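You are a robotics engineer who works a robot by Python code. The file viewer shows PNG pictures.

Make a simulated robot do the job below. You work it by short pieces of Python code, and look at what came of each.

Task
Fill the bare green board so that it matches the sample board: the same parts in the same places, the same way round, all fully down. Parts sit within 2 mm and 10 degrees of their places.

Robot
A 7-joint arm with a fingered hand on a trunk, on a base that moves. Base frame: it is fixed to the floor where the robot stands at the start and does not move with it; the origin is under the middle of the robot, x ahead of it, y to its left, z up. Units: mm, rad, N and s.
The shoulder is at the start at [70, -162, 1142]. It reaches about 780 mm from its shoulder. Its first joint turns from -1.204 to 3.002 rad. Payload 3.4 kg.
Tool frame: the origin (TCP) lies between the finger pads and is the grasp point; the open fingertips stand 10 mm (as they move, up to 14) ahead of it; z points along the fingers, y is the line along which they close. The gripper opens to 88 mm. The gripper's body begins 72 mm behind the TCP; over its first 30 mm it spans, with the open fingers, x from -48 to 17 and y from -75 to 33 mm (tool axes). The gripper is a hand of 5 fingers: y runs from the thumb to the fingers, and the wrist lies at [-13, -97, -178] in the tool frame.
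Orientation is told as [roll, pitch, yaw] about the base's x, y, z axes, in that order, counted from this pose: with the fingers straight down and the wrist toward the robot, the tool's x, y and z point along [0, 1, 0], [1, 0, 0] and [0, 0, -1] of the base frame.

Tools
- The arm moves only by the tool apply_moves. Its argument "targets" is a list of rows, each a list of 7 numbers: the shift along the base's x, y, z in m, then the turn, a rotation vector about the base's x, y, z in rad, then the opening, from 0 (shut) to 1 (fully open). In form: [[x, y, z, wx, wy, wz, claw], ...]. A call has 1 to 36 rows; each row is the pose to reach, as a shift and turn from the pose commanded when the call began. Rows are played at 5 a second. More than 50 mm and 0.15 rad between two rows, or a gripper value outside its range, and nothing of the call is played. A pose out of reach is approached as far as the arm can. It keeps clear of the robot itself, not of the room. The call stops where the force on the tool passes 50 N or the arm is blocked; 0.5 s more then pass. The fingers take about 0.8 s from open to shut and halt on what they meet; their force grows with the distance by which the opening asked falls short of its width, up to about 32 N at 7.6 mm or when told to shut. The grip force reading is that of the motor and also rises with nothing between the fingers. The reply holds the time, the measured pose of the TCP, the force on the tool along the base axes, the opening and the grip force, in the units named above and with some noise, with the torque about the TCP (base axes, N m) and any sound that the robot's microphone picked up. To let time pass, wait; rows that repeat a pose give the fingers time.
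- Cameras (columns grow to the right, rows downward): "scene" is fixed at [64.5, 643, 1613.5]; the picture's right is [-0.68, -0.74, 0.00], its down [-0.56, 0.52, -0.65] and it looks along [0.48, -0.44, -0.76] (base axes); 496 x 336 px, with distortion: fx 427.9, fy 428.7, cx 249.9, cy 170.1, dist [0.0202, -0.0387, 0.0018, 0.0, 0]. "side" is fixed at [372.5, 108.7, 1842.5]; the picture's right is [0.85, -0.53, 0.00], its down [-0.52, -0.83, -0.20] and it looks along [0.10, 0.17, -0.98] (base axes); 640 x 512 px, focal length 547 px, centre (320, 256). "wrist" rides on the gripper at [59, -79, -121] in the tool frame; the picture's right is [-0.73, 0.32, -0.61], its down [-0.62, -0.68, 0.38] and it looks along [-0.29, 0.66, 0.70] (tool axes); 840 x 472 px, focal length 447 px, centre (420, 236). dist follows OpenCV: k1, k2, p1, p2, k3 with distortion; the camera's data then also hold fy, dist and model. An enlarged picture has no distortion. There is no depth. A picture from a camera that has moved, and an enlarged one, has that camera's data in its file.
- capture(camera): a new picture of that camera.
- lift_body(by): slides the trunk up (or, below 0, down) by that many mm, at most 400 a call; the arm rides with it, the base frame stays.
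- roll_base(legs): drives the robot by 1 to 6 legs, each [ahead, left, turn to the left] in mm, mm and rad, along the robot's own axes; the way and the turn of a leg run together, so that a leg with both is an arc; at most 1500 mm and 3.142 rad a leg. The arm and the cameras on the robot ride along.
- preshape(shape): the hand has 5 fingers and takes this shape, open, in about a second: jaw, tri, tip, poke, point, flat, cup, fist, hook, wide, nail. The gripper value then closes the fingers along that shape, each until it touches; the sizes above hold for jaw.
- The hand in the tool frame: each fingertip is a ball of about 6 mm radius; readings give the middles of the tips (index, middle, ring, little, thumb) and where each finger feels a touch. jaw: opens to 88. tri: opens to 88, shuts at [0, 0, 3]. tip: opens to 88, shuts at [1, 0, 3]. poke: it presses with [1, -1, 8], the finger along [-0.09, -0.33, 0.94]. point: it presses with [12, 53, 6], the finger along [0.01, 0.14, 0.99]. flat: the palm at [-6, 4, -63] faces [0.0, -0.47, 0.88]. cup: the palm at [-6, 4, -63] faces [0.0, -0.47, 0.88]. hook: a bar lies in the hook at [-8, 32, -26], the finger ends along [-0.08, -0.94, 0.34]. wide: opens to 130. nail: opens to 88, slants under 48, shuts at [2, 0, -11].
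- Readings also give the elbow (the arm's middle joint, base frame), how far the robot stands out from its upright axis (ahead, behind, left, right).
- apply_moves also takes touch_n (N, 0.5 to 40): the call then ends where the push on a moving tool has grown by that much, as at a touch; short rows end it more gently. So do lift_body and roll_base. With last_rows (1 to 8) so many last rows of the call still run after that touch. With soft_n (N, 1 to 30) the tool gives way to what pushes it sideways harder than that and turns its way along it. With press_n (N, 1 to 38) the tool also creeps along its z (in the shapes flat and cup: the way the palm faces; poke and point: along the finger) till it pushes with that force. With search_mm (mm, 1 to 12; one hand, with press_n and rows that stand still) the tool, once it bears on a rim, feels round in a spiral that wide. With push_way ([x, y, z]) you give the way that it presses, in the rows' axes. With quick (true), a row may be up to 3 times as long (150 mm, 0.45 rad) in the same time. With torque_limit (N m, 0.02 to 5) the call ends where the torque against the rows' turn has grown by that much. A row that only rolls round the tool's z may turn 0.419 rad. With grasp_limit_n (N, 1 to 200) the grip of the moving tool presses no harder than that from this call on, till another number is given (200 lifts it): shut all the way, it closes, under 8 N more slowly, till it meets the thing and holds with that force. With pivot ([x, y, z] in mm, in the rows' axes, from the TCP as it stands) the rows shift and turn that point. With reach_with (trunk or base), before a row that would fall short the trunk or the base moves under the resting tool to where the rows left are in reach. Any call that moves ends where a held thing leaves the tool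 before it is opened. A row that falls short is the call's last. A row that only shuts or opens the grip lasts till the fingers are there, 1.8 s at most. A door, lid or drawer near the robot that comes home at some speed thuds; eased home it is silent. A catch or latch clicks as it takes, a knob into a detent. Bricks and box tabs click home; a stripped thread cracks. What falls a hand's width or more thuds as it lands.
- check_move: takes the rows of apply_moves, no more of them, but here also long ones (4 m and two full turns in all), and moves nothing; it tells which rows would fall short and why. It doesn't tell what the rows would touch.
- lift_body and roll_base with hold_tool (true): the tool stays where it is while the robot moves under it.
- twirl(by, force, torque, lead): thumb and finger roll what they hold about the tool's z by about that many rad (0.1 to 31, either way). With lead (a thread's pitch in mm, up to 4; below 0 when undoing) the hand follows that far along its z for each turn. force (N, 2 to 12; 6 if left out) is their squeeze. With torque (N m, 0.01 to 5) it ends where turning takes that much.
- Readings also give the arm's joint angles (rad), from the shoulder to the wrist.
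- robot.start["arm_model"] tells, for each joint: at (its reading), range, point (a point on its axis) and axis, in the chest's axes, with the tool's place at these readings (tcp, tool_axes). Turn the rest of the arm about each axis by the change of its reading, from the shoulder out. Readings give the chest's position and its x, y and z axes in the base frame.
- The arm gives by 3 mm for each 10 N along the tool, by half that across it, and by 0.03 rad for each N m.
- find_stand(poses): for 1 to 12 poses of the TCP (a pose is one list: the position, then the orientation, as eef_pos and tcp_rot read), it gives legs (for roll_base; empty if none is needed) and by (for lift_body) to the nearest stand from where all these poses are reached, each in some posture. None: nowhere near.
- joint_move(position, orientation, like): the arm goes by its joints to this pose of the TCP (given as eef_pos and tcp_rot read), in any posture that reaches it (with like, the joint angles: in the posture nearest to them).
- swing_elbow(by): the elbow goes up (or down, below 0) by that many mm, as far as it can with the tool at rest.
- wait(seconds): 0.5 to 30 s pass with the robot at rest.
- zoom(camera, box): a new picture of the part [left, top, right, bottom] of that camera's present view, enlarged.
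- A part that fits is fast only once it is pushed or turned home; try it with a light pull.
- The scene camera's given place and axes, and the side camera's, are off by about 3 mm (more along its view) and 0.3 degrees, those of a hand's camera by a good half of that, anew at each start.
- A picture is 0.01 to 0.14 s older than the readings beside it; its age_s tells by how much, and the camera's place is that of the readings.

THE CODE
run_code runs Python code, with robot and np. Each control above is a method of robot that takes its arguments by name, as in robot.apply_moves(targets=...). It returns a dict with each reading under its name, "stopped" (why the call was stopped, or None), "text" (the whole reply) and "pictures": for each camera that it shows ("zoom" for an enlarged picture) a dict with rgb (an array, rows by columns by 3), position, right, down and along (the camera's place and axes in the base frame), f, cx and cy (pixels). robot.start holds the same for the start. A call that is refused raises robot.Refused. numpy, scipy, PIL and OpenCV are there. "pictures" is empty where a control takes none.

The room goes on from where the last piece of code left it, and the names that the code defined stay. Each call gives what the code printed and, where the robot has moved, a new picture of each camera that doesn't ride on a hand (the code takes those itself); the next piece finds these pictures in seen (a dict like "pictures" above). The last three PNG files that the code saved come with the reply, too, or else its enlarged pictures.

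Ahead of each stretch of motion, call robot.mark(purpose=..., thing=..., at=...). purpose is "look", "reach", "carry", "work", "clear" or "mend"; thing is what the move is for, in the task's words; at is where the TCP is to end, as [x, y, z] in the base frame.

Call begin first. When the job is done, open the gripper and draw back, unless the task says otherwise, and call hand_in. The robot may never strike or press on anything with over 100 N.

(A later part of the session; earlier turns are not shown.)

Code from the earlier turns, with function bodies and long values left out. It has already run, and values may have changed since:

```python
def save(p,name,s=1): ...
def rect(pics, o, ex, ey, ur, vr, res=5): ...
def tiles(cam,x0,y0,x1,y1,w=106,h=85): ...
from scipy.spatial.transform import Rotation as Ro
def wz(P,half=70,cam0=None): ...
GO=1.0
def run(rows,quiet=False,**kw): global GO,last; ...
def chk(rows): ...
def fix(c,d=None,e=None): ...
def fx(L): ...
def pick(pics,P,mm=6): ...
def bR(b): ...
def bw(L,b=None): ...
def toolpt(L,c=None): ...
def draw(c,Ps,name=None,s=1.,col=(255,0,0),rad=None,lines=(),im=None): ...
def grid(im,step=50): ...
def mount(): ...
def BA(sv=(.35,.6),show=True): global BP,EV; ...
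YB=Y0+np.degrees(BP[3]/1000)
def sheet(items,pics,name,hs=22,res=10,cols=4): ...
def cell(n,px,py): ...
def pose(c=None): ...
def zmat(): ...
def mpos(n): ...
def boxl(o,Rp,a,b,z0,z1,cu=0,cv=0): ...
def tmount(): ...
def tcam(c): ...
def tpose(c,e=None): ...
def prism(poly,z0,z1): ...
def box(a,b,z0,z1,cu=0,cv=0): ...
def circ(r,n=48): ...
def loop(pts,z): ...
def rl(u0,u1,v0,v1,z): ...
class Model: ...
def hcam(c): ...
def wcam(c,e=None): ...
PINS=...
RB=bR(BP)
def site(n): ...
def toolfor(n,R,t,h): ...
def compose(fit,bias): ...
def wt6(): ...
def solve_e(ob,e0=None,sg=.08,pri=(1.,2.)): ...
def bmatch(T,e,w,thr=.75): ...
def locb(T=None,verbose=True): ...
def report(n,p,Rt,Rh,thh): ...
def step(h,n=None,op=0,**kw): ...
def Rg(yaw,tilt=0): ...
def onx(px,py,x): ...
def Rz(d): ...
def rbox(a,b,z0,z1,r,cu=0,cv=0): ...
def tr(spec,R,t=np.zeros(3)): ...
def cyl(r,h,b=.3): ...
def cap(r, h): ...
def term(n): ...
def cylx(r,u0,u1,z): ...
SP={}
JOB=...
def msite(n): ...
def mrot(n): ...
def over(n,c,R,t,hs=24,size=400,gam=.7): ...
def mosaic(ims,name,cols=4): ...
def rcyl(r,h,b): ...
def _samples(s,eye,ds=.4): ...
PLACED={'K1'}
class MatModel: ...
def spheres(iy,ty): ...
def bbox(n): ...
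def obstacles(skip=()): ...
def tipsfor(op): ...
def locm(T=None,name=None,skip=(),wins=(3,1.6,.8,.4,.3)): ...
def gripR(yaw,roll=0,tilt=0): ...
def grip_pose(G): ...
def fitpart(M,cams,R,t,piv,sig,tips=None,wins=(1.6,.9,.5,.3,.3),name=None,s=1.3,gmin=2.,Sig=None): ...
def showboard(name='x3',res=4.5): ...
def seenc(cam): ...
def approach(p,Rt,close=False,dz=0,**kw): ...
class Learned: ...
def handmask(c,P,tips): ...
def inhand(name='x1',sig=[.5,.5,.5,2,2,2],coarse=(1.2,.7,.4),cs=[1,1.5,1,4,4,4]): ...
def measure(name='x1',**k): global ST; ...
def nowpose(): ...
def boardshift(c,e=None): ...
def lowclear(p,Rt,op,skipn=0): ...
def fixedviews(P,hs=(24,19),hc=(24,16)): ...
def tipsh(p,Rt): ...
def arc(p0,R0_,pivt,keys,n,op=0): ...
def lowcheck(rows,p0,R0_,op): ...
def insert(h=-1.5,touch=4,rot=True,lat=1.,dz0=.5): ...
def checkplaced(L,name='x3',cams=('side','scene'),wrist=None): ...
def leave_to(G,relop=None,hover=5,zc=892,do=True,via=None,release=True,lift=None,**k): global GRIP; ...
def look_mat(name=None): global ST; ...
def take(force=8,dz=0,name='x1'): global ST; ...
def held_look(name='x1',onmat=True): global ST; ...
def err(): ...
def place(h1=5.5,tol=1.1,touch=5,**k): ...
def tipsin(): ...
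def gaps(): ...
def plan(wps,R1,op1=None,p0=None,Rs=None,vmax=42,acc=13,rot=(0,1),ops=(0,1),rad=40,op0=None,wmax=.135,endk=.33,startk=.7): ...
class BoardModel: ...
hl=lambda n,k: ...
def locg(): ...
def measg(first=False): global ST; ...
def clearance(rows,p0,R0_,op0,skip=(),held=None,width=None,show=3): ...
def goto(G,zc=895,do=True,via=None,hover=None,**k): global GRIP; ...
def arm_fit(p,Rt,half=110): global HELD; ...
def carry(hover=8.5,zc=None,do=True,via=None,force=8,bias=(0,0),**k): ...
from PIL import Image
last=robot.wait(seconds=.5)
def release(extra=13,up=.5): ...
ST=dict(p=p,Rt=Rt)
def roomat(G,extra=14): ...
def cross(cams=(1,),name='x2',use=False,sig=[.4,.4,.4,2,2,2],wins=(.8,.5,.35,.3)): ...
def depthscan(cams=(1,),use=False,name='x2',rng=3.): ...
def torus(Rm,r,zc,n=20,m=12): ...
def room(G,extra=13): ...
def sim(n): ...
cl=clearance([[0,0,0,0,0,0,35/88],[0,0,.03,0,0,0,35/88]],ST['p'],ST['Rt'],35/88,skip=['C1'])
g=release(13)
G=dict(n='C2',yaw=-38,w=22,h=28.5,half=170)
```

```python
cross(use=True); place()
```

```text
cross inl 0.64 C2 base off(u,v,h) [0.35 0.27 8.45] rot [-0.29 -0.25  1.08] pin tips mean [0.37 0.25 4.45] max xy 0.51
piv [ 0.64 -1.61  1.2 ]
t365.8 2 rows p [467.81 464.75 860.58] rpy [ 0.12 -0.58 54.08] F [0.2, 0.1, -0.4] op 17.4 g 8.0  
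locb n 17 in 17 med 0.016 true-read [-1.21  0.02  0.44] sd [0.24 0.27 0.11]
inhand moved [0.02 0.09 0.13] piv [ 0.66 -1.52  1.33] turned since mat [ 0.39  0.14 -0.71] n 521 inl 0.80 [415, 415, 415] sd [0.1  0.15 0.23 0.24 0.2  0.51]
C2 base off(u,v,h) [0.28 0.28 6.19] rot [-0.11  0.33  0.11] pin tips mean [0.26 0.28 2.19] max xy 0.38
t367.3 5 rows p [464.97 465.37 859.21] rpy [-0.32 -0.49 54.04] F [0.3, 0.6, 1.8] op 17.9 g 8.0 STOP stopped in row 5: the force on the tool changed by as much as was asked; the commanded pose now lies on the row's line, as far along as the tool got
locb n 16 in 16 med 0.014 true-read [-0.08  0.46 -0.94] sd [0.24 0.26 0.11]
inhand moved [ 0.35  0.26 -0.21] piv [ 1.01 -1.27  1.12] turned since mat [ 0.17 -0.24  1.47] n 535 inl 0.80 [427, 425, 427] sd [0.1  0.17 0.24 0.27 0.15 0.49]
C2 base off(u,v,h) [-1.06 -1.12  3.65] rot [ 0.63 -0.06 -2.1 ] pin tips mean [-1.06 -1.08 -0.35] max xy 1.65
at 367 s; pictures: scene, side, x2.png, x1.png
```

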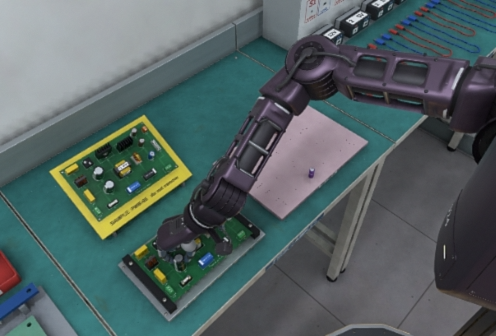

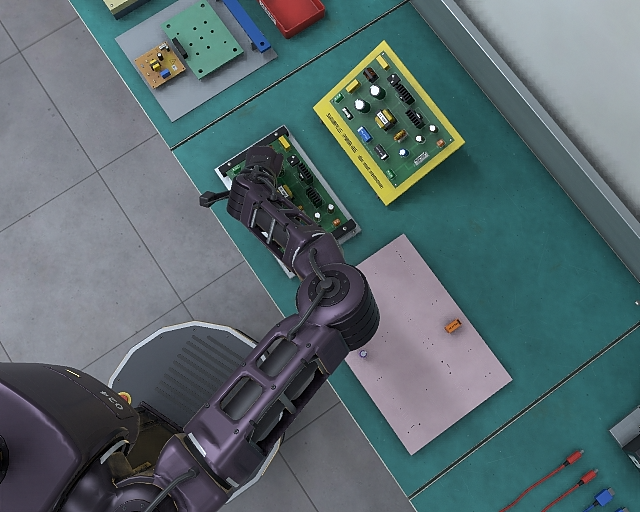

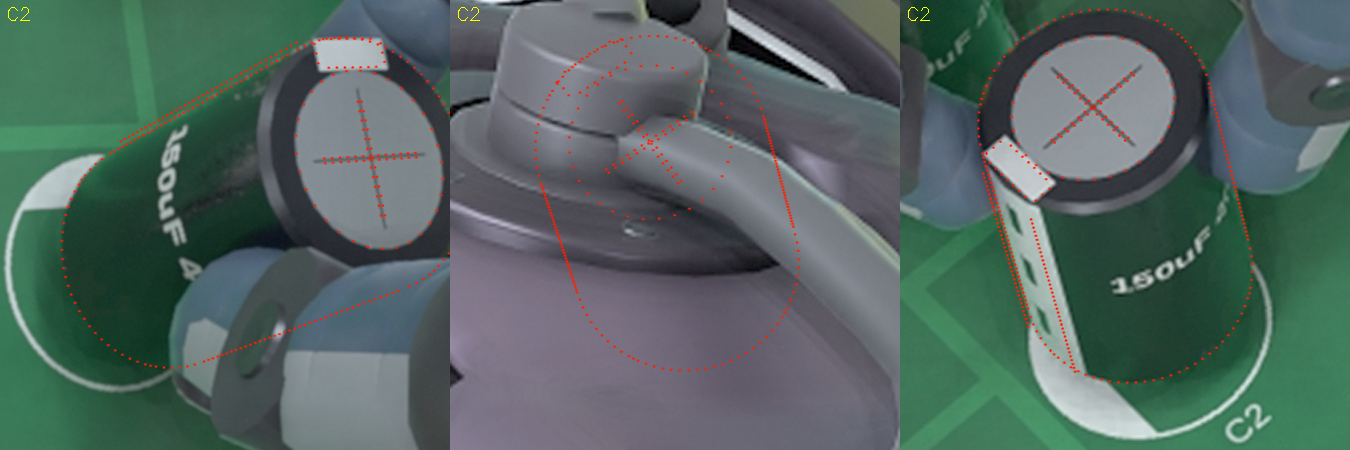

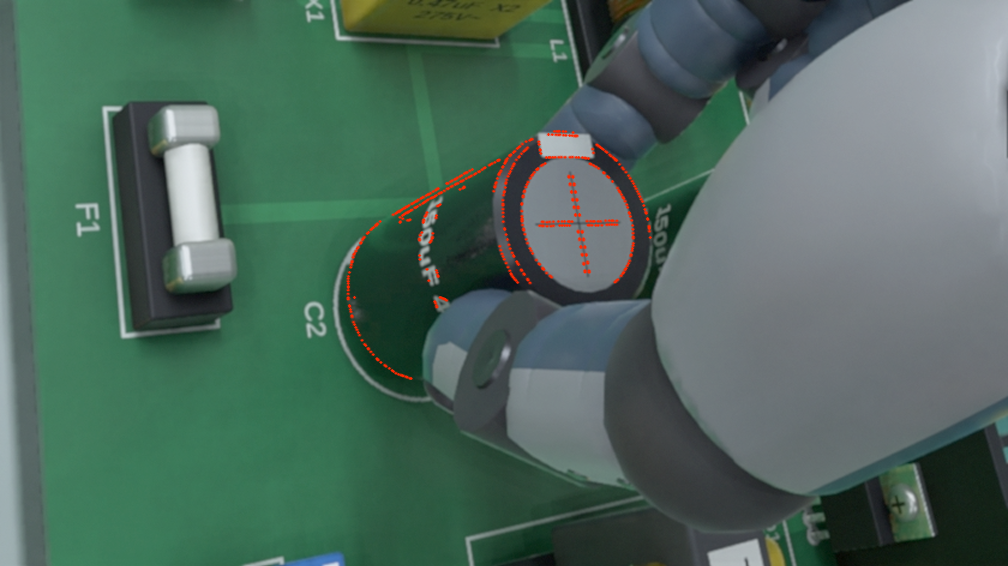

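```python
insert(-2,5,dz0=-.5,lat=.85); measure(); cross()
```

```text
t368.6 4 rows p [466.41 466.03 858.74] rpy [ 0.06 -0.43 55.91] F [-0.1, 0.2, 3.0] op 17.8 g 8.0 STOP stopped in row 4: the force on the tool changed by as much as was asked; the commanded pose now lies on the row's line, as far along as the tool got
locb n 16 in 16 med 0.017 true-read [ 0.56 -0.68 -0.78] sd [0.24 0.26 0.11]
inhand moved [-0.18  0.24 -0.31] piv [ 0.83 -1.03  0.81] turned since mat [1.9  3.04 2.22] n 496 inl 0.81 [170, 402, 400] sd [0.11 0.17 0.24 0.24 0.16 0.55]
C2 base off(u,v,h) [-0.93 -0.76  3.7 ] rot [-3.38  0.71 -1.04] pin tips mean [-0.98 -0.99 -0.29] max xy 1.46
cross inl 0.68 C2 base off(u,v,h) [-0.9  -0.78  3.83] rot [-3.3   0.76 -0.76] pin tips mean [-0.95 -1.01 -0.17] max xy 1.43
piv [ 0.85 -1.11  0.68]
at 369 s; pictures: scene, side, x1.png, x2.png
```

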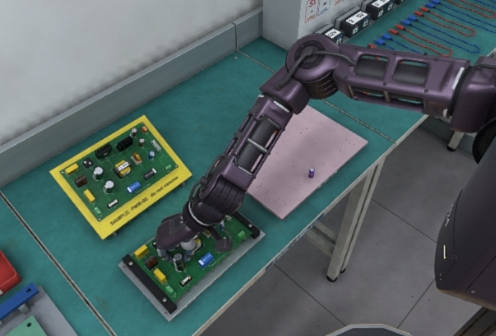

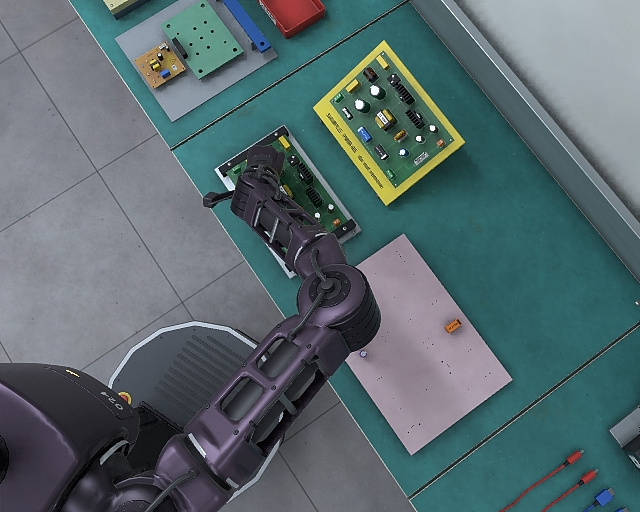

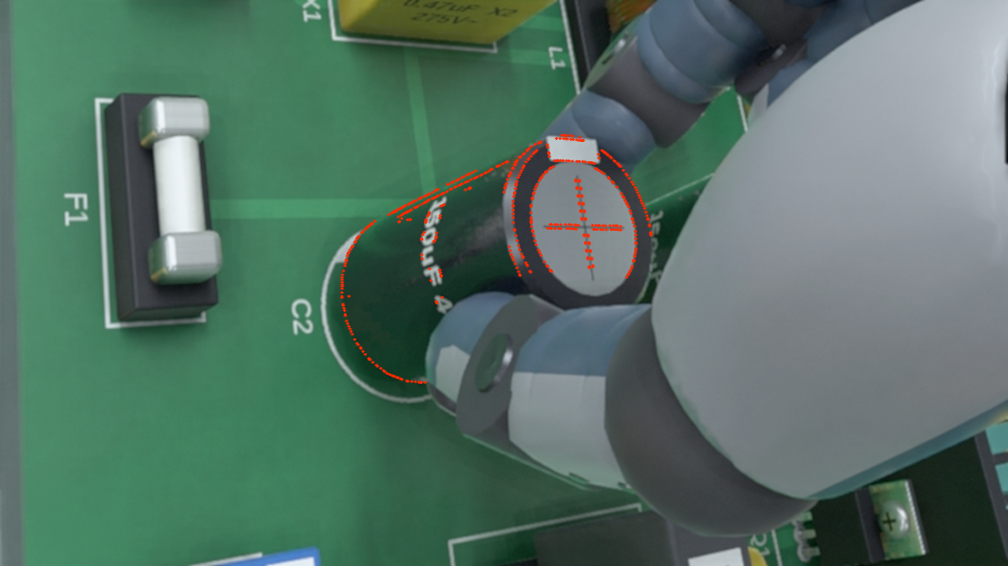

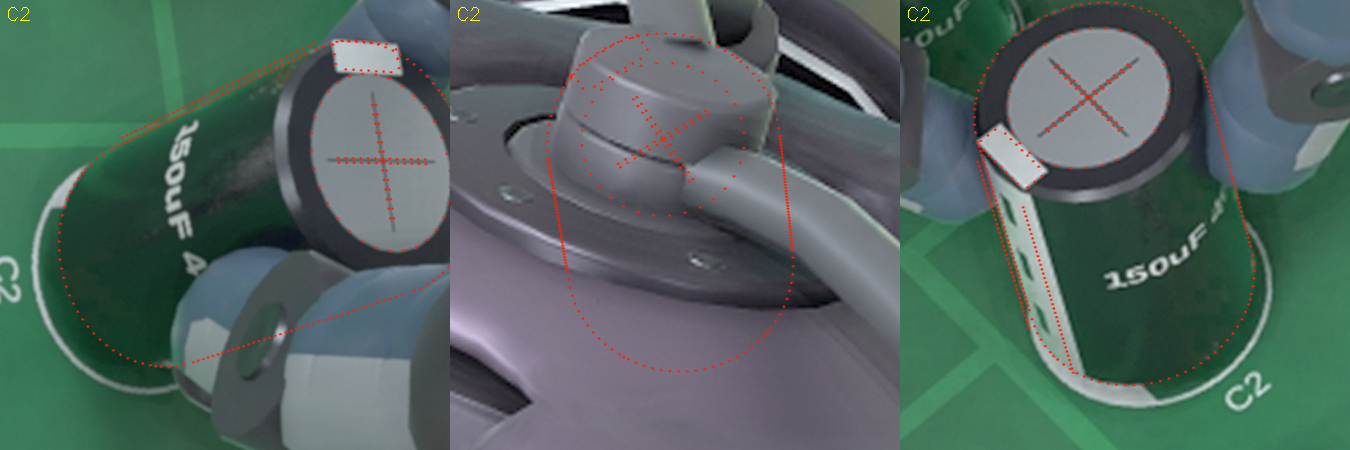

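```python
pt,Rt=toolfor('C2',ST['Rh'],ST['th'],5.3); d=(pt-ST['p'])/1000; rv=Ro.from_matrix(Rt@ST['Rt'].T).as_rotvec()
run([[0,0,.0022,0,0,0,0],[float(x) for x in (*d[:2],d[2]+.0006,*rv,0)]]); measure(); cross()
```

```text
t369.4 2 rows p [467.82 463.28 860.45] rpy [-3.05 -1.45 57.11] F [-1.5, -1.4, 0.0] op 17.8 g 8.0  
locb n 17 in 17 med 0.018 true-read [-1.08  1.27 -0.75] sd [0.23 0.26 0.11]
inhand moved [-0.21 -0.21  0.26] piv [ 0.62 -1.24  1.07] turned since mat [ 1.25  0.68 -0.43] n 519 inl 0.79 [409, 411, 411] sd [0.1  0.16 0.24 0.25 0.18 0.51]
C2 base off(u,v,h) [1.13 1.75 5.1 ] rot [ 1.95 -1.19  2.79] pin tips mean [1.21 1.89 1.1 ] max xy 2.45
cross inl 0.53 C2 base off(u,v,h) [1.58 2.32 4.98] rot [ 2.61 -2.01  2.52] pin tips mean [1.72 2.51 0.99] max xy 3.22
piv [ 0.41 -1.15  1.23]
at 369 s; pictures: scene, side, x1.png, x2.png
```

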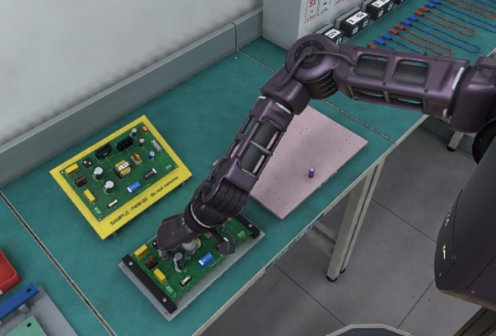

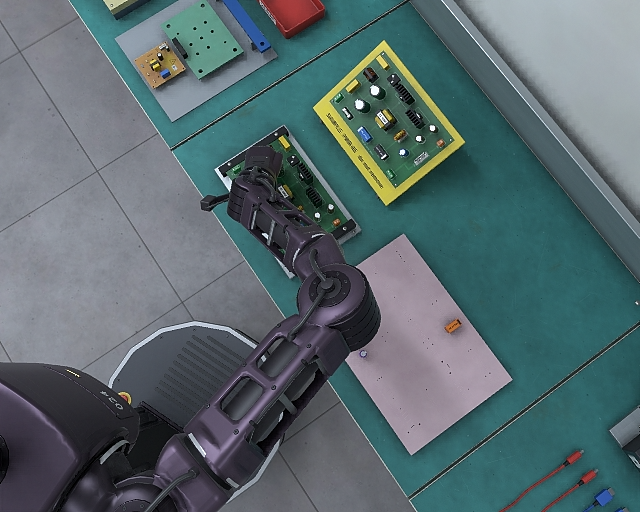

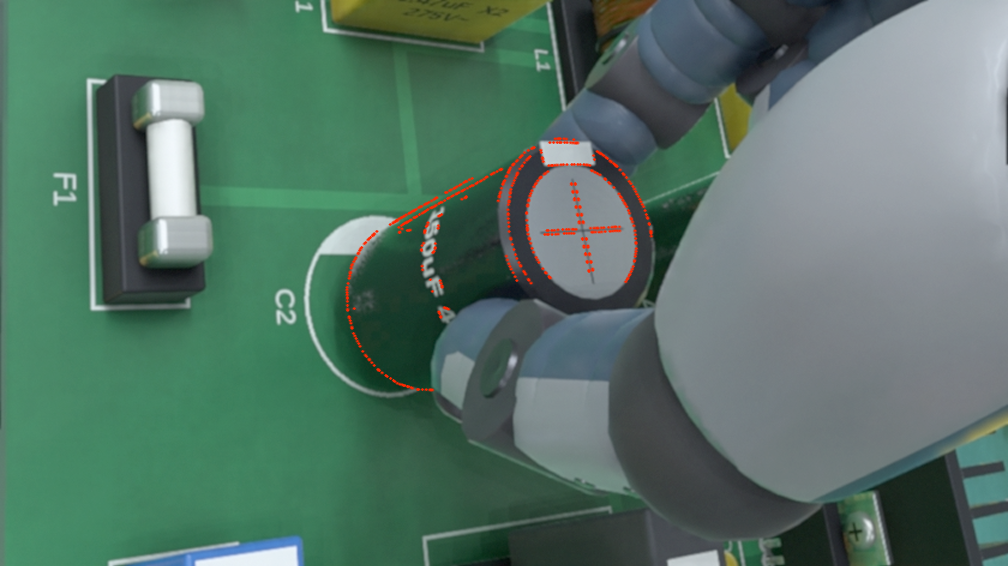

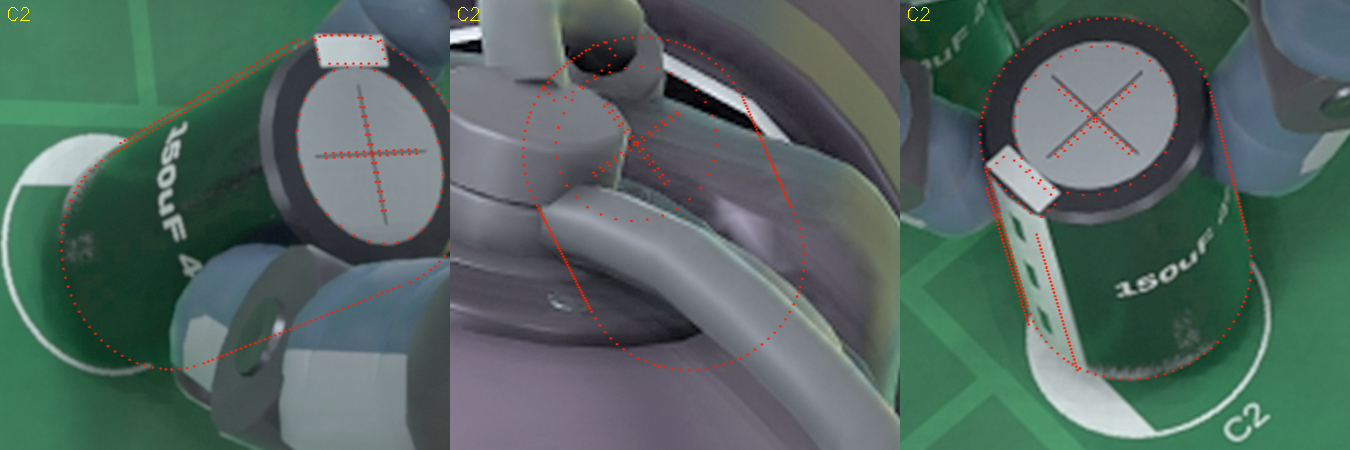

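```python
depthscan((1,),use=True); step(5.0,touch_n=2.5); measure(); depthscan((1,))
```

```text
1 [3.6 3.7 3.8 3.9 3.9 3.9 4.  4.1 4.3 4.5 4.8 5.  5.3 5.5 5.8 5.9 5.9 5.8 5.8 5.9 5.9 5.8 5.6 5.4 5.3 5.1 4.8 4.5 4.4 4.2 4. ]
shift 1.0 C2 base off(u,v,h) [1.32 1.15 5.87] rot [ 1.95 -1.19  2.79] pin tips mean [1.39 1.29 1.88] max xy 2.07
t370.2 2 rows p [467.18 465.09 859.11] rpy [-0.67 -1.22 54.17] F [0.6, -1.2, 0.1] op 17.8 g 8.3  
locb n 16 in 16 med 0.014 true-read [-0.94 -0.18  0.13] sd [0.24 0.27 0.11]
inhand moved [-0.19  0.06  0.28] piv [ 0.77 -1.67  0.54] turned since mat [ 1.74  0.25 -0.25] n 513 inl 0.78 [401, 397, 397] sd [0.12 0.2  0.29 0.28 0.15 0.56]
C2 base off(u,v,h) [ 0.66 -0.18  5.17] rot [ 0.   -0.64 -0.34] pin tips mean [ 0.7  -0.18  1.17] max xy 0.73
1 [5.1 5.2 5.4 5.5 5.7 6.  6.1 6.1 6.1 5.9 5.9 6.1 6.2 6.2 6.  5.8 5.5 5.2 5.1 4.9 4.8 4.6 4.4 4.3 4.2 4.1 4.  3.6 3.4 3.1 2.9]
shift -0.6 C2 base off(u,v,h) [0.56 0.17 4.69] rot [ 0.   -0.64 -0.34] pin tips mean [0.6  0.17 0.69] max xy 0.63
at 370 s; pictures: scene, side, x1.png, x2.png
```

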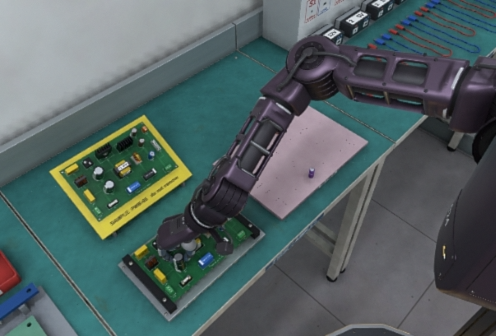

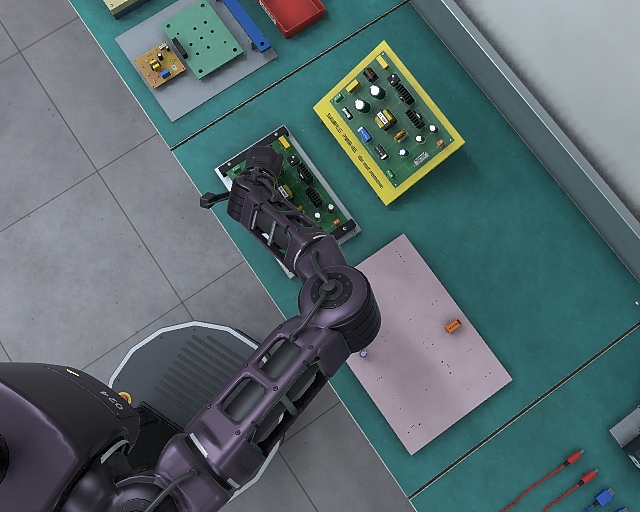

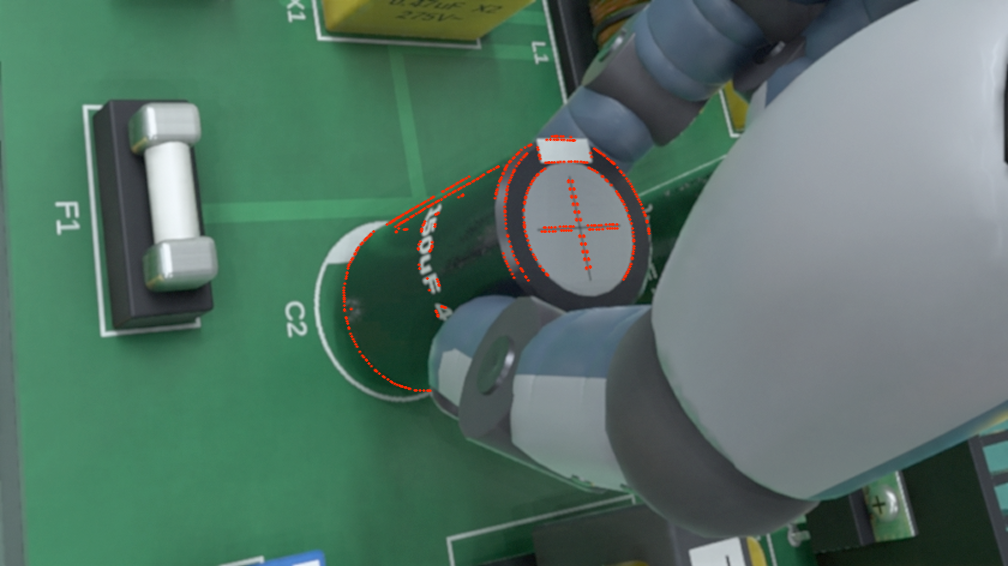

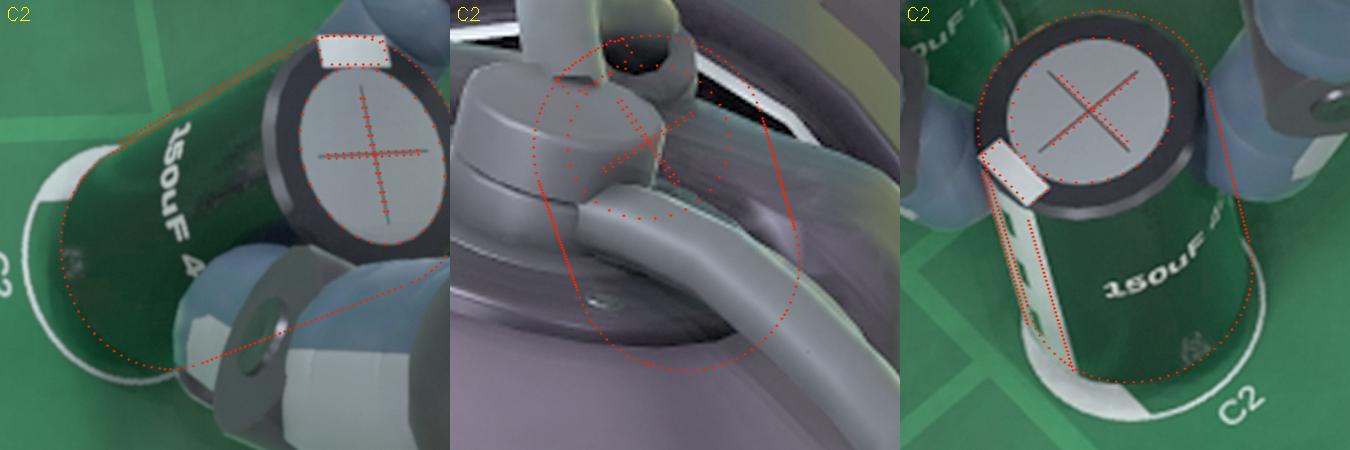

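```python
insert(-1.8,4.5,rot=False,dz0=1.2,lat=0); measure(); cross()
```

```text
t372.1 5 rows p [467.06 464.2  854.44] rpy [-0.82 -1.2  54.08] F [0.6, 1.4, 2.1] op 17.8 g 7.5 STOP stopped in row 5: the force on the tool changed by as much as was asked; the commanded pose now lies on the row's line, as far along as the tool got
locb n 16 in 16 med 0.016 true-read [-1.27  0.63 -0.29] sd [0.23 0.25 0.11]
inhand moved [-0.12  0.51 -0.16] piv [ 0.65 -1.16  0.38] turned since mat [ 1.62  0.51 -0.31] n 510 inl 0.77 [386, 388, 391] sd [0.12 0.21 0.29 0.33 0.17 0.54]
C2 base off(u,v,h) [ 0.29 -0.26  0.25] rot [-0.07 -0.44 -0.32] pin tips mean [ 0.33 -0.27 -3.75] max xy 0.44
cross inl 0.53 C2 base off(u,v,h) [ 0.49 -0.71  0.1 ] rot [-1.11 -0.86 -0.07] pin tips mean [ 0.55 -0.79 -3.9 ] max xy 0.96
piv [ 0.6  -1.1   0.54]
at 372 s; pictures: scene, side, x1.png, x2.png
```

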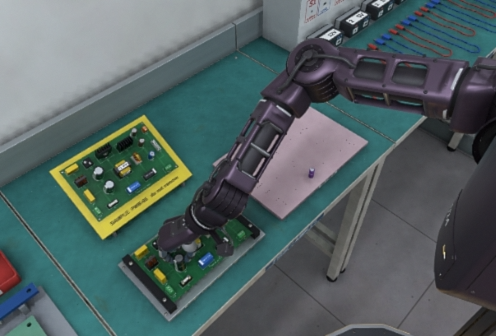

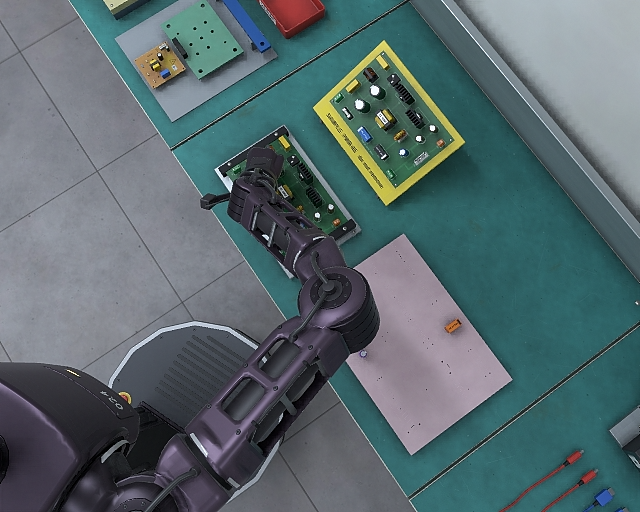

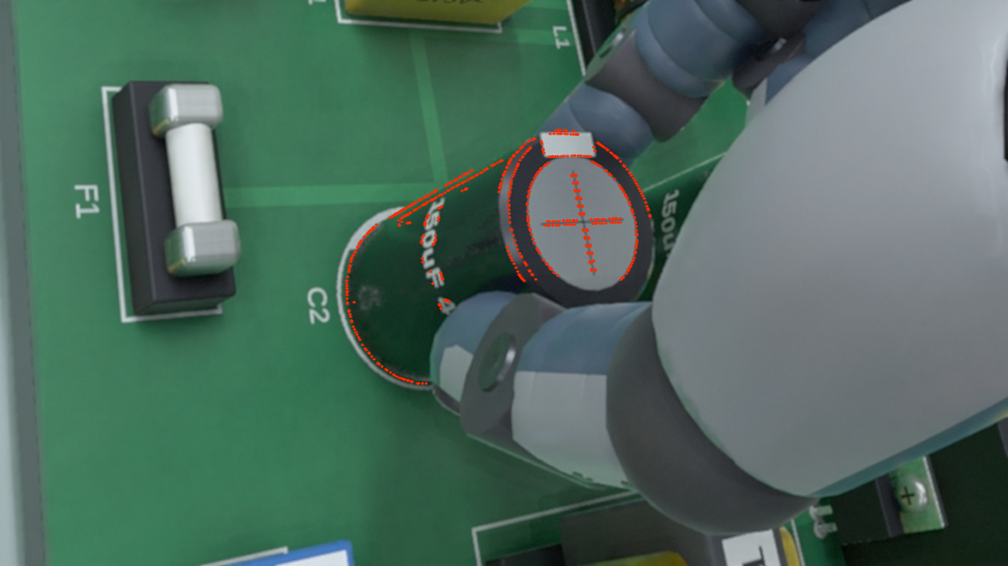

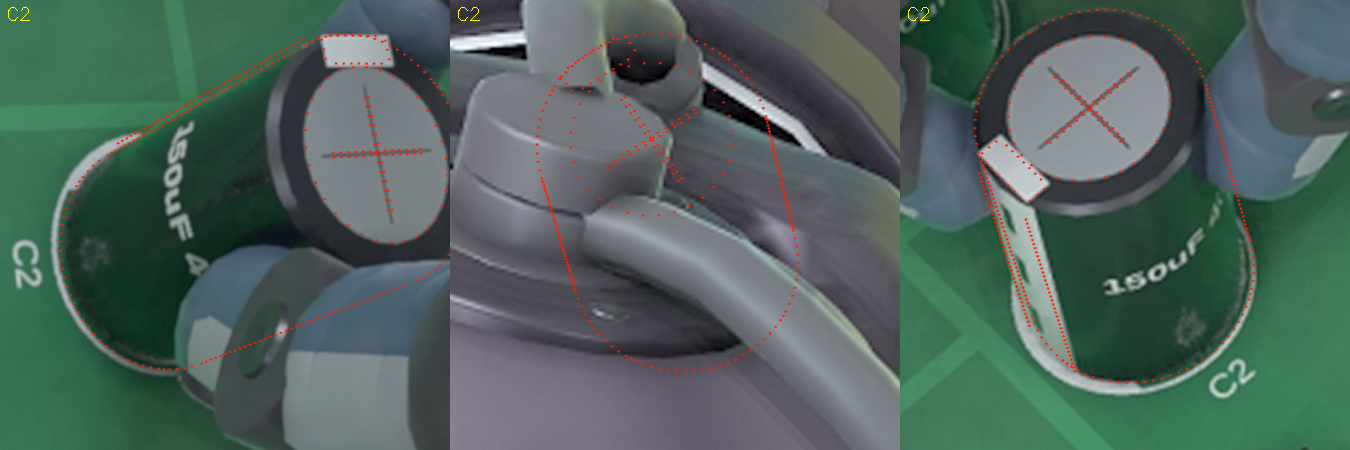

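```python
g=release(14); assert g>1.5
```

```text
released: op 35.9 gaps index 9.2 thumb 5.1 touch None F [-0.6, 0.1, 0.0]
at 373 s; pictures: scene, side
```

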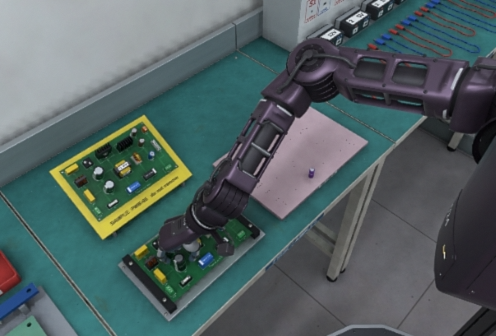

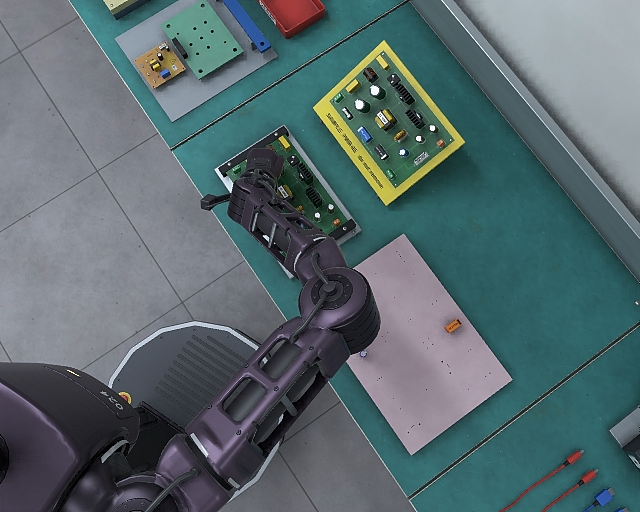

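```python
e,p,Rt,T=locb(); ST=dict(p=p,Rt=Rt)
checkplaced(['F1','CN1','CX1','K1'],cams=('scene',),wrist=e)
a=wz(site('F1')+[0,0,5],70); Image.fromarray((255*(a['rgb']/255)**.7).astype(np.uint8)).save('x1.png')
```

```text
locb n 16 in 16 med 0.016 true-read [-0.36  0.85  0.62] sd [0.24 0.27 0.12]
F1 off [ 0.33 -0.86  0.21] rot [-8.54 -0.79 -0.26] inl 0.62 sd [0.07 0.05 0.12]
CN1 off [0.11 0.37 0.39] rot [0.23 0.47 0.24] inl 0.71 sd [0.07 0.05 0.07]
CX1 off [-0.22  0.29  0.31] rot [-0.22 -0.38 -0.02] inl 0.92 sd [0.08 0.03 0.06]
K1 off [-0.26  0.09  0.02] rot [-1.17 -0.   -0.2 ] inl 0.93 sd [0.08 0.08 0.15]
at 373 s; pictures: x3.png, x1.png
```

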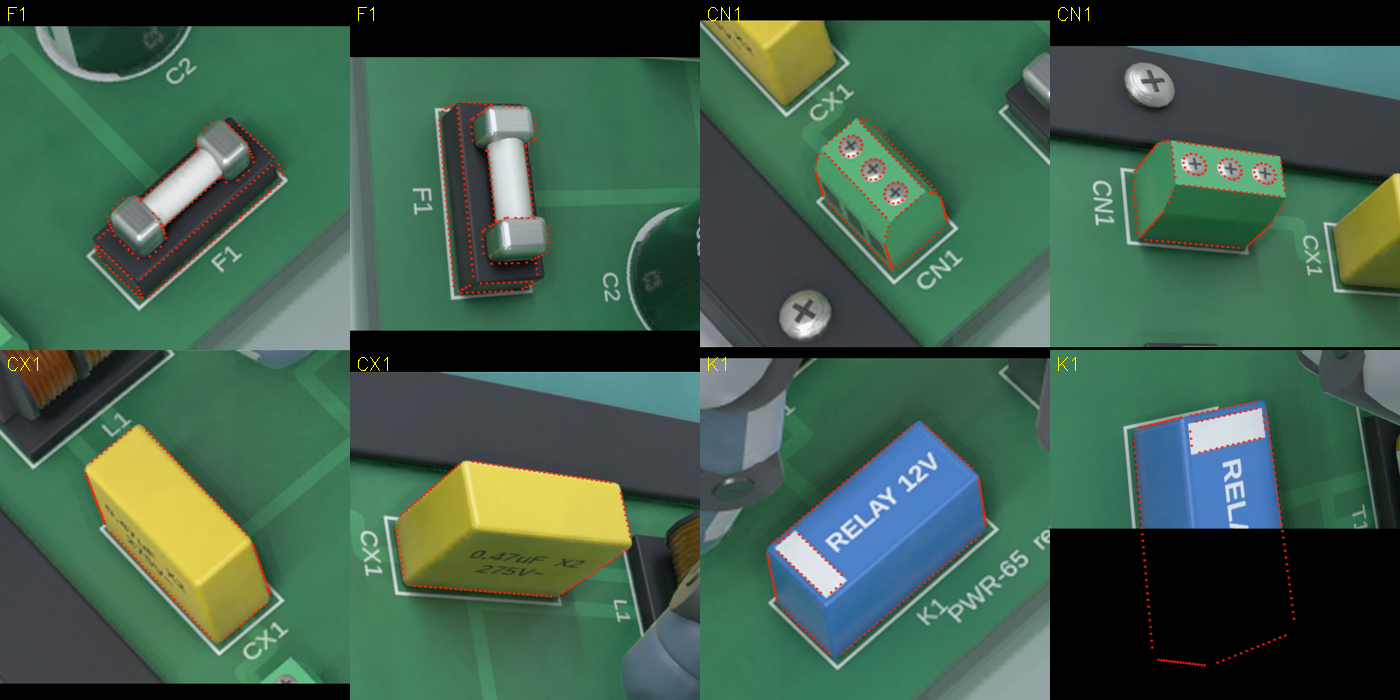

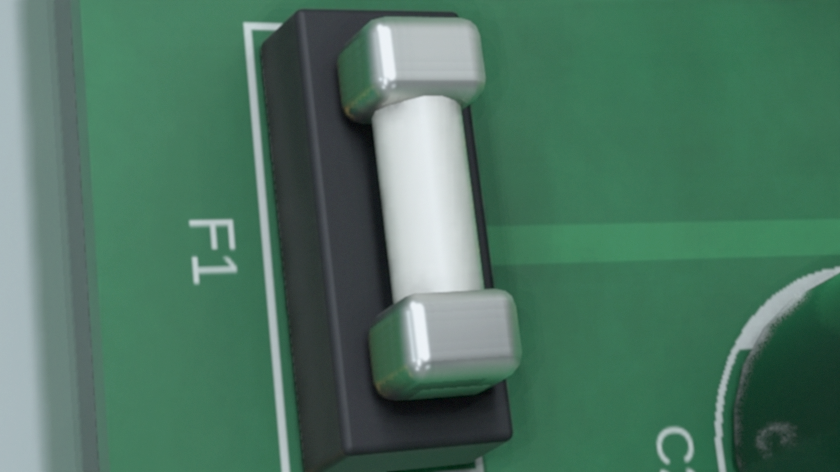

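```python
print([(V.min(0).round(1).tolist(),V.max(0).round(1).tolist()) for V in SP['F1'][0]+SP['F1'][2]],PINS['F1'])
n='F1'; F=fixedviews(site(n)+[0,0,5],(20,16),(18,12)); W=wcam(wz(site(n)+[0,0,5],100),e)
mosaic([over(n,c,RB,site(n),20,700) for c in (F[1],W)],'x2',2)
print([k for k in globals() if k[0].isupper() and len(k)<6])
```

```text
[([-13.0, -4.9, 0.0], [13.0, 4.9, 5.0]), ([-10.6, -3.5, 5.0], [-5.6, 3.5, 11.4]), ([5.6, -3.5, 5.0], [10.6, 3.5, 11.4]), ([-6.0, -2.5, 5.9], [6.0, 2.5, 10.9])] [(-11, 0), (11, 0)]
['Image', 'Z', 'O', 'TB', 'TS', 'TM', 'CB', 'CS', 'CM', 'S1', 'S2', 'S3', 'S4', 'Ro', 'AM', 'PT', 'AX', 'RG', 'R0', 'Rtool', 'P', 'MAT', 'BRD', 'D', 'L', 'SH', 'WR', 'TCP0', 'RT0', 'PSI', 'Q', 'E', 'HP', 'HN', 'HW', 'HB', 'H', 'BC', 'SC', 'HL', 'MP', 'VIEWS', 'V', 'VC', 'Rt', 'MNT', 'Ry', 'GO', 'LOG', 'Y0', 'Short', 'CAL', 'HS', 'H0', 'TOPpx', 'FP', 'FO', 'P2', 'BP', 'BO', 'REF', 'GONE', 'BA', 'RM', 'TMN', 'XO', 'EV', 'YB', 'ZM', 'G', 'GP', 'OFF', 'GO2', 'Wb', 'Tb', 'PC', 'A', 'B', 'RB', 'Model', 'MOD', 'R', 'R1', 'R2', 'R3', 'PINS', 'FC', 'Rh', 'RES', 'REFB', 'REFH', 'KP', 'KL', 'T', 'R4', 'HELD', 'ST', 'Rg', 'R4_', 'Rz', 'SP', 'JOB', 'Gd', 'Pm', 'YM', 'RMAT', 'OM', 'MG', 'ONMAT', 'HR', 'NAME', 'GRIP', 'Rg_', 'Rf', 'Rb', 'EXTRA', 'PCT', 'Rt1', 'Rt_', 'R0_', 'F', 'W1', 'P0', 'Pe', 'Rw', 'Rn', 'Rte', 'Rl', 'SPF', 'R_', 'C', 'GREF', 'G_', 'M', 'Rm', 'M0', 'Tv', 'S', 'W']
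at 373 s; pictures: x2.png
```

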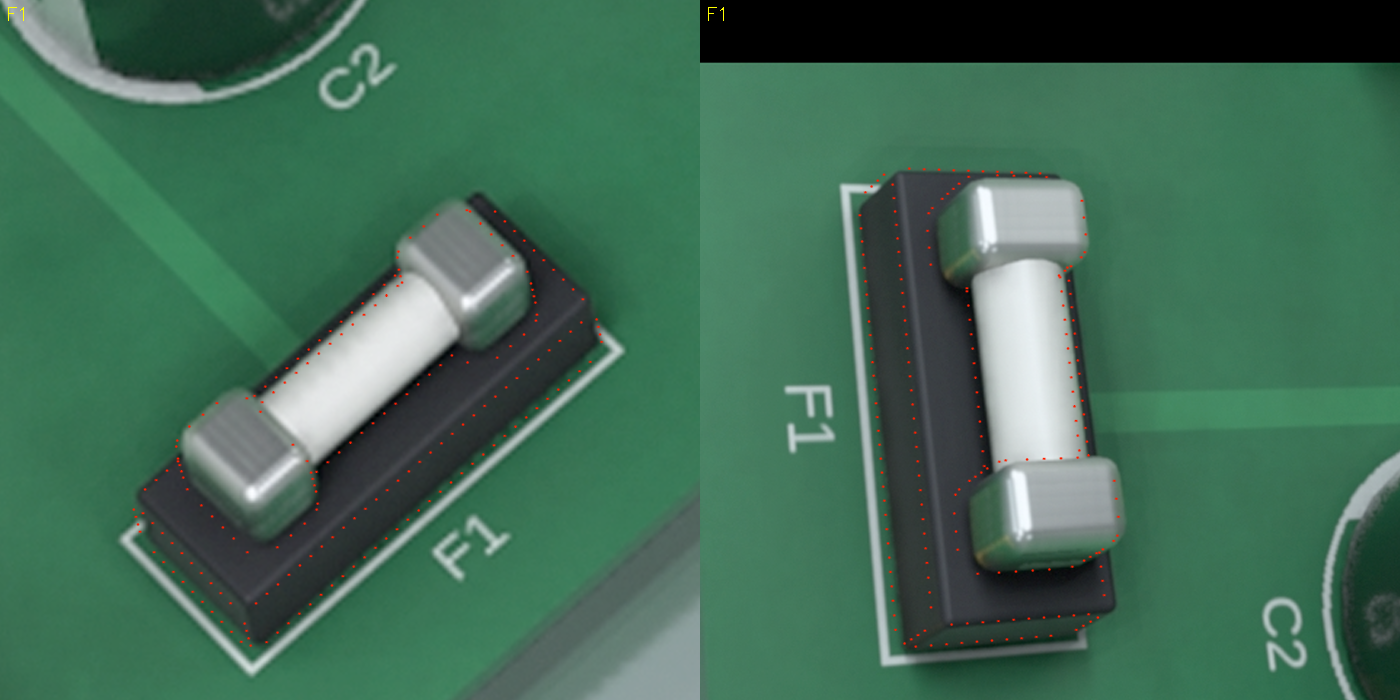

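```python
WF1=W; WF1b=wcam(wz(site('F1')+[0,0,5],80),e); TIPSF=last['fingertips']
p0=ST['p']; goal=np.array([500,215,960.]); R1_=gripR(YB+55)
rows=plan([p0+[0,0,70],goal],R1_,60/88,p0=p0,Rs=ST['Rt'],rot='auto',ops=(.25,.9),rad=60)
print(chk(rows)[:30]); cl=clearance(rows,p0,ST['Rt'],GO,skip=('C2',)); assert cl>2
robot.mark(purpose='clear',thing='the filled green board',at=[float(x) for x in goal]); run(rows)
T=showboard()
```

```text
every row is in reach
fingerti
clear [('K1', (9.5, 1)), ('C1', (11.5, 1)), ('T1', (13.2, 1))]
t377.6 16 rows p [500.87 217.25 959.97] rpy [ 0.05 -0.16 57.65] F [-0.1, -0.3, 0.3] op 61.8 g 0.0
at 378 s; pictures: scene, side, x3.png
```

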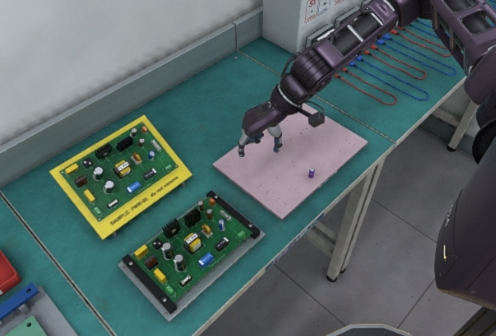

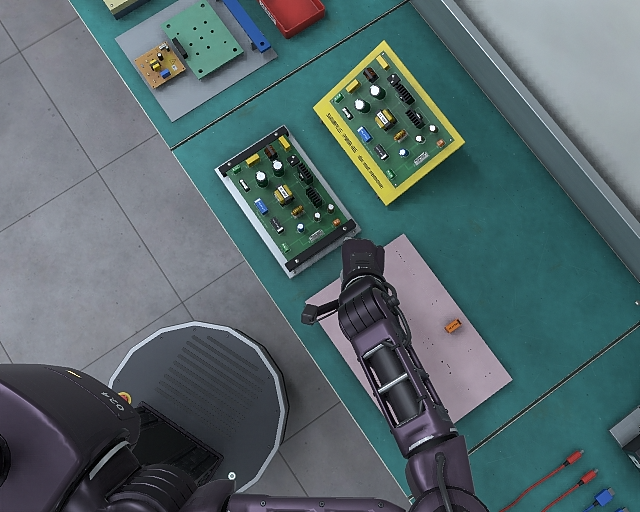

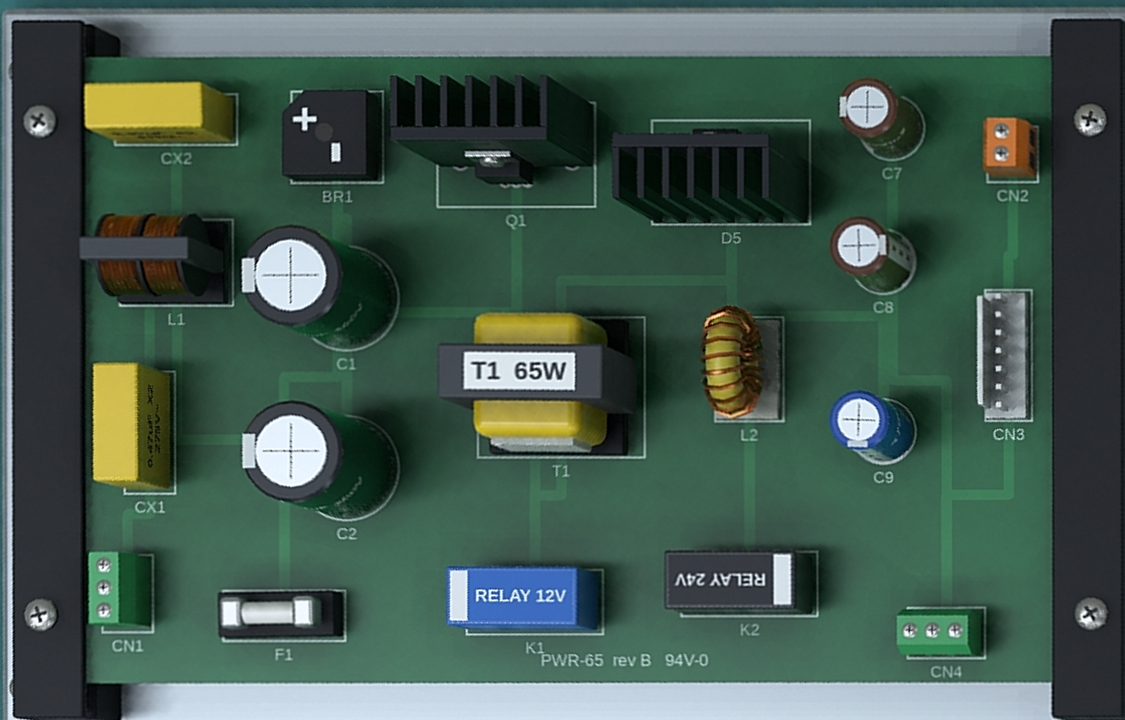

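```python
Ts=fx(tiles('side',320,50,456,198))
c=fix(seenc('side'))
def ray(c,uv): d=(uv[0]-c['cx'])/c['f']*c['right']+(uv[1]-c['cy'])/c['f']*c['down']+c['along']; return d/np.linalg.norm(d)
d=ray(c,(388,122)); Pc=c['position']+d*(850-c['position'][2])/d[2]; print(Pc)
save(rect(Ts,Pc,RB[:,0],RB[:,1],[-125,125],[-85,85],4.5),'x2.png')
```

```text
[731.81 432.26 850.  ]
at 378 s; pictures: x2.png
```

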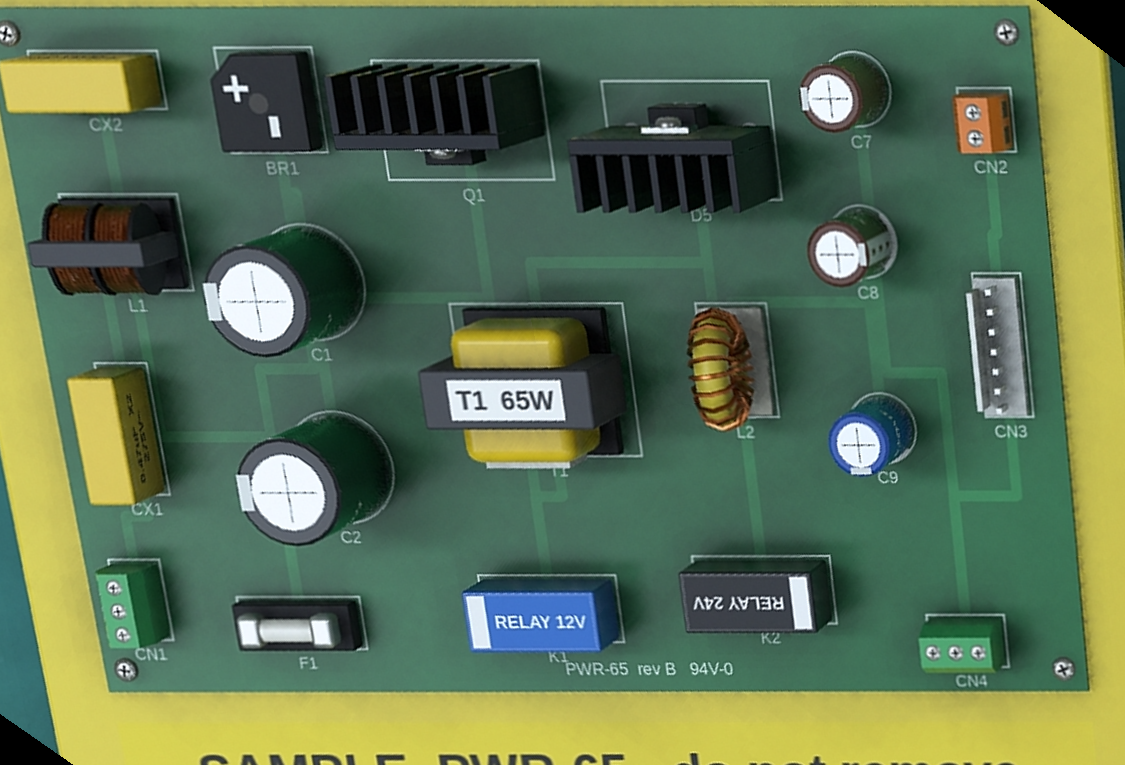

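```python
ALL=list(JOB); print(len(ALL),ALL, PLACED==set(ALL))
A1=['F1','BR1','CN1','CN2','CN3','CN4','K1','K2']; A2=['CX1','CX2','L1','L2','T1','Q1']; A3=['D5','C1','C2','C7','C8','C9']
checkplaced(A1,'x1'); checkplaced(A2,'x2'); checkplaced(A3,'x3')
```

```text
20 ['K1', 'BR1', 'F1', 'CN3', 'CN2', 'CN1', 'CN4', 'K2', 'CX2', 'CX1', 'L1', 'L2', 'C7', 'C8', 'C9', 'T1', 'Q1', 'D5', 'C1', 'C2'] True
F1 off [0.21 0.09 0.71] rot [-0.78 -1.35  0.53] inl 0.59 sd [0.05 0.05 0.08]
BR1 off [-0.15 -0.24 -0.24] rot [-0.51 -0.93 -0.14] inl 0.68 sd [0.06 0.06 0.07]
CN1 off [0.17 0.29 0.18] rot [-0.43  0.28  0.13] inl 0.69 sd [0.05 0.05 0.08]
CN2 off [0.47 0.33 0.26] rot [-0.47 -0.37 -0.27] inl 0.69 sd [0.05 0.07 0.09]
CN3 off [-0.06 -0.36  0.23] rot [-0.2   0.07  0.21] inl 0.79 sd [0.04 0.02 0.05]
CN4 off [ 0.01 -0.33  0.32] rot [-0.73 -0.1   0.06] inl 0.87 sd [0.04 0.05 0.07]
K1 off [-0.26  0.17 -0.04] rot [-0.67  0.06 -0.04] inl 0.98 sd [0.04 0.06 0.07]
K2 off [-0.28 -0.54 -0.17] rot [-1.78  0.07  0.26] inl 0.76 sd [0.04 0.06 0.08]
CX1 off [-0.21  0.38  0.18] rot [-0.04 -0.31 -0.07] inl 0.94 sd [0.06 0.03 0.06]
CX2 off [ 0.04 -0.02  0.14] rot [ 0.16 -0.12  0.52] inl 0.95 sd [0.04 0.05 0.07]
L1 off [-0.5   0.    0.25] rot [0.67 0.94 0.22] inl 0.64 sd [0.04 0.04 0.07]
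L2 off [ 0.39  0.16 -0.44] rot [ 0.46 -1.28  0.03] inl 0.73 sd [0.05 0.06 0.08]
T1 off [ 0.13 -0.2  -0.04] rot [-0.15  0.29 -0.35] inl 0.67 sd [0.03 0.04 0.05]
Q1 off [0.16 0.32 0.34] rot [ 0.01 -0.09 -0.12] inl 0.72 sd [0.03 0.05 0.04]
D5 off [ 0.16 -0.22  0.02] rot [-0.12 -0.12 -0.03] inl 0.70 sd [0.02 0.03 0.04]
C1 off [ 0.05  0.1  -0.03] rot [-0.06 -0.08  0.39] inl 0.70 sd [0.05 0.04 0.05]
C2 off [-0.03  0.05 -0.07] rot [-0.08  0.04 -0.04] inl 0.72 sd [0.05 0.05 0.05]
C7 off [ 0.21  0.14 -0.16] rot [-0.07 -0.04  5.58] inl 0.66 sd [0.06 0.05 0.08]
C8 off [ 0.12 -0.52 -0.17] rot [-0.91  0.55 -0.77] inl 0.65 sd [0.06 0.06 0.07]
C9 off [ 0.33 -0.23 -0.05] rot [ 0.06 -0.04 -1.98] inl 0.77 sd [0.05 0.05 0.07]
at 378 s; pictures: x1.png, x2.png, x3.png
```

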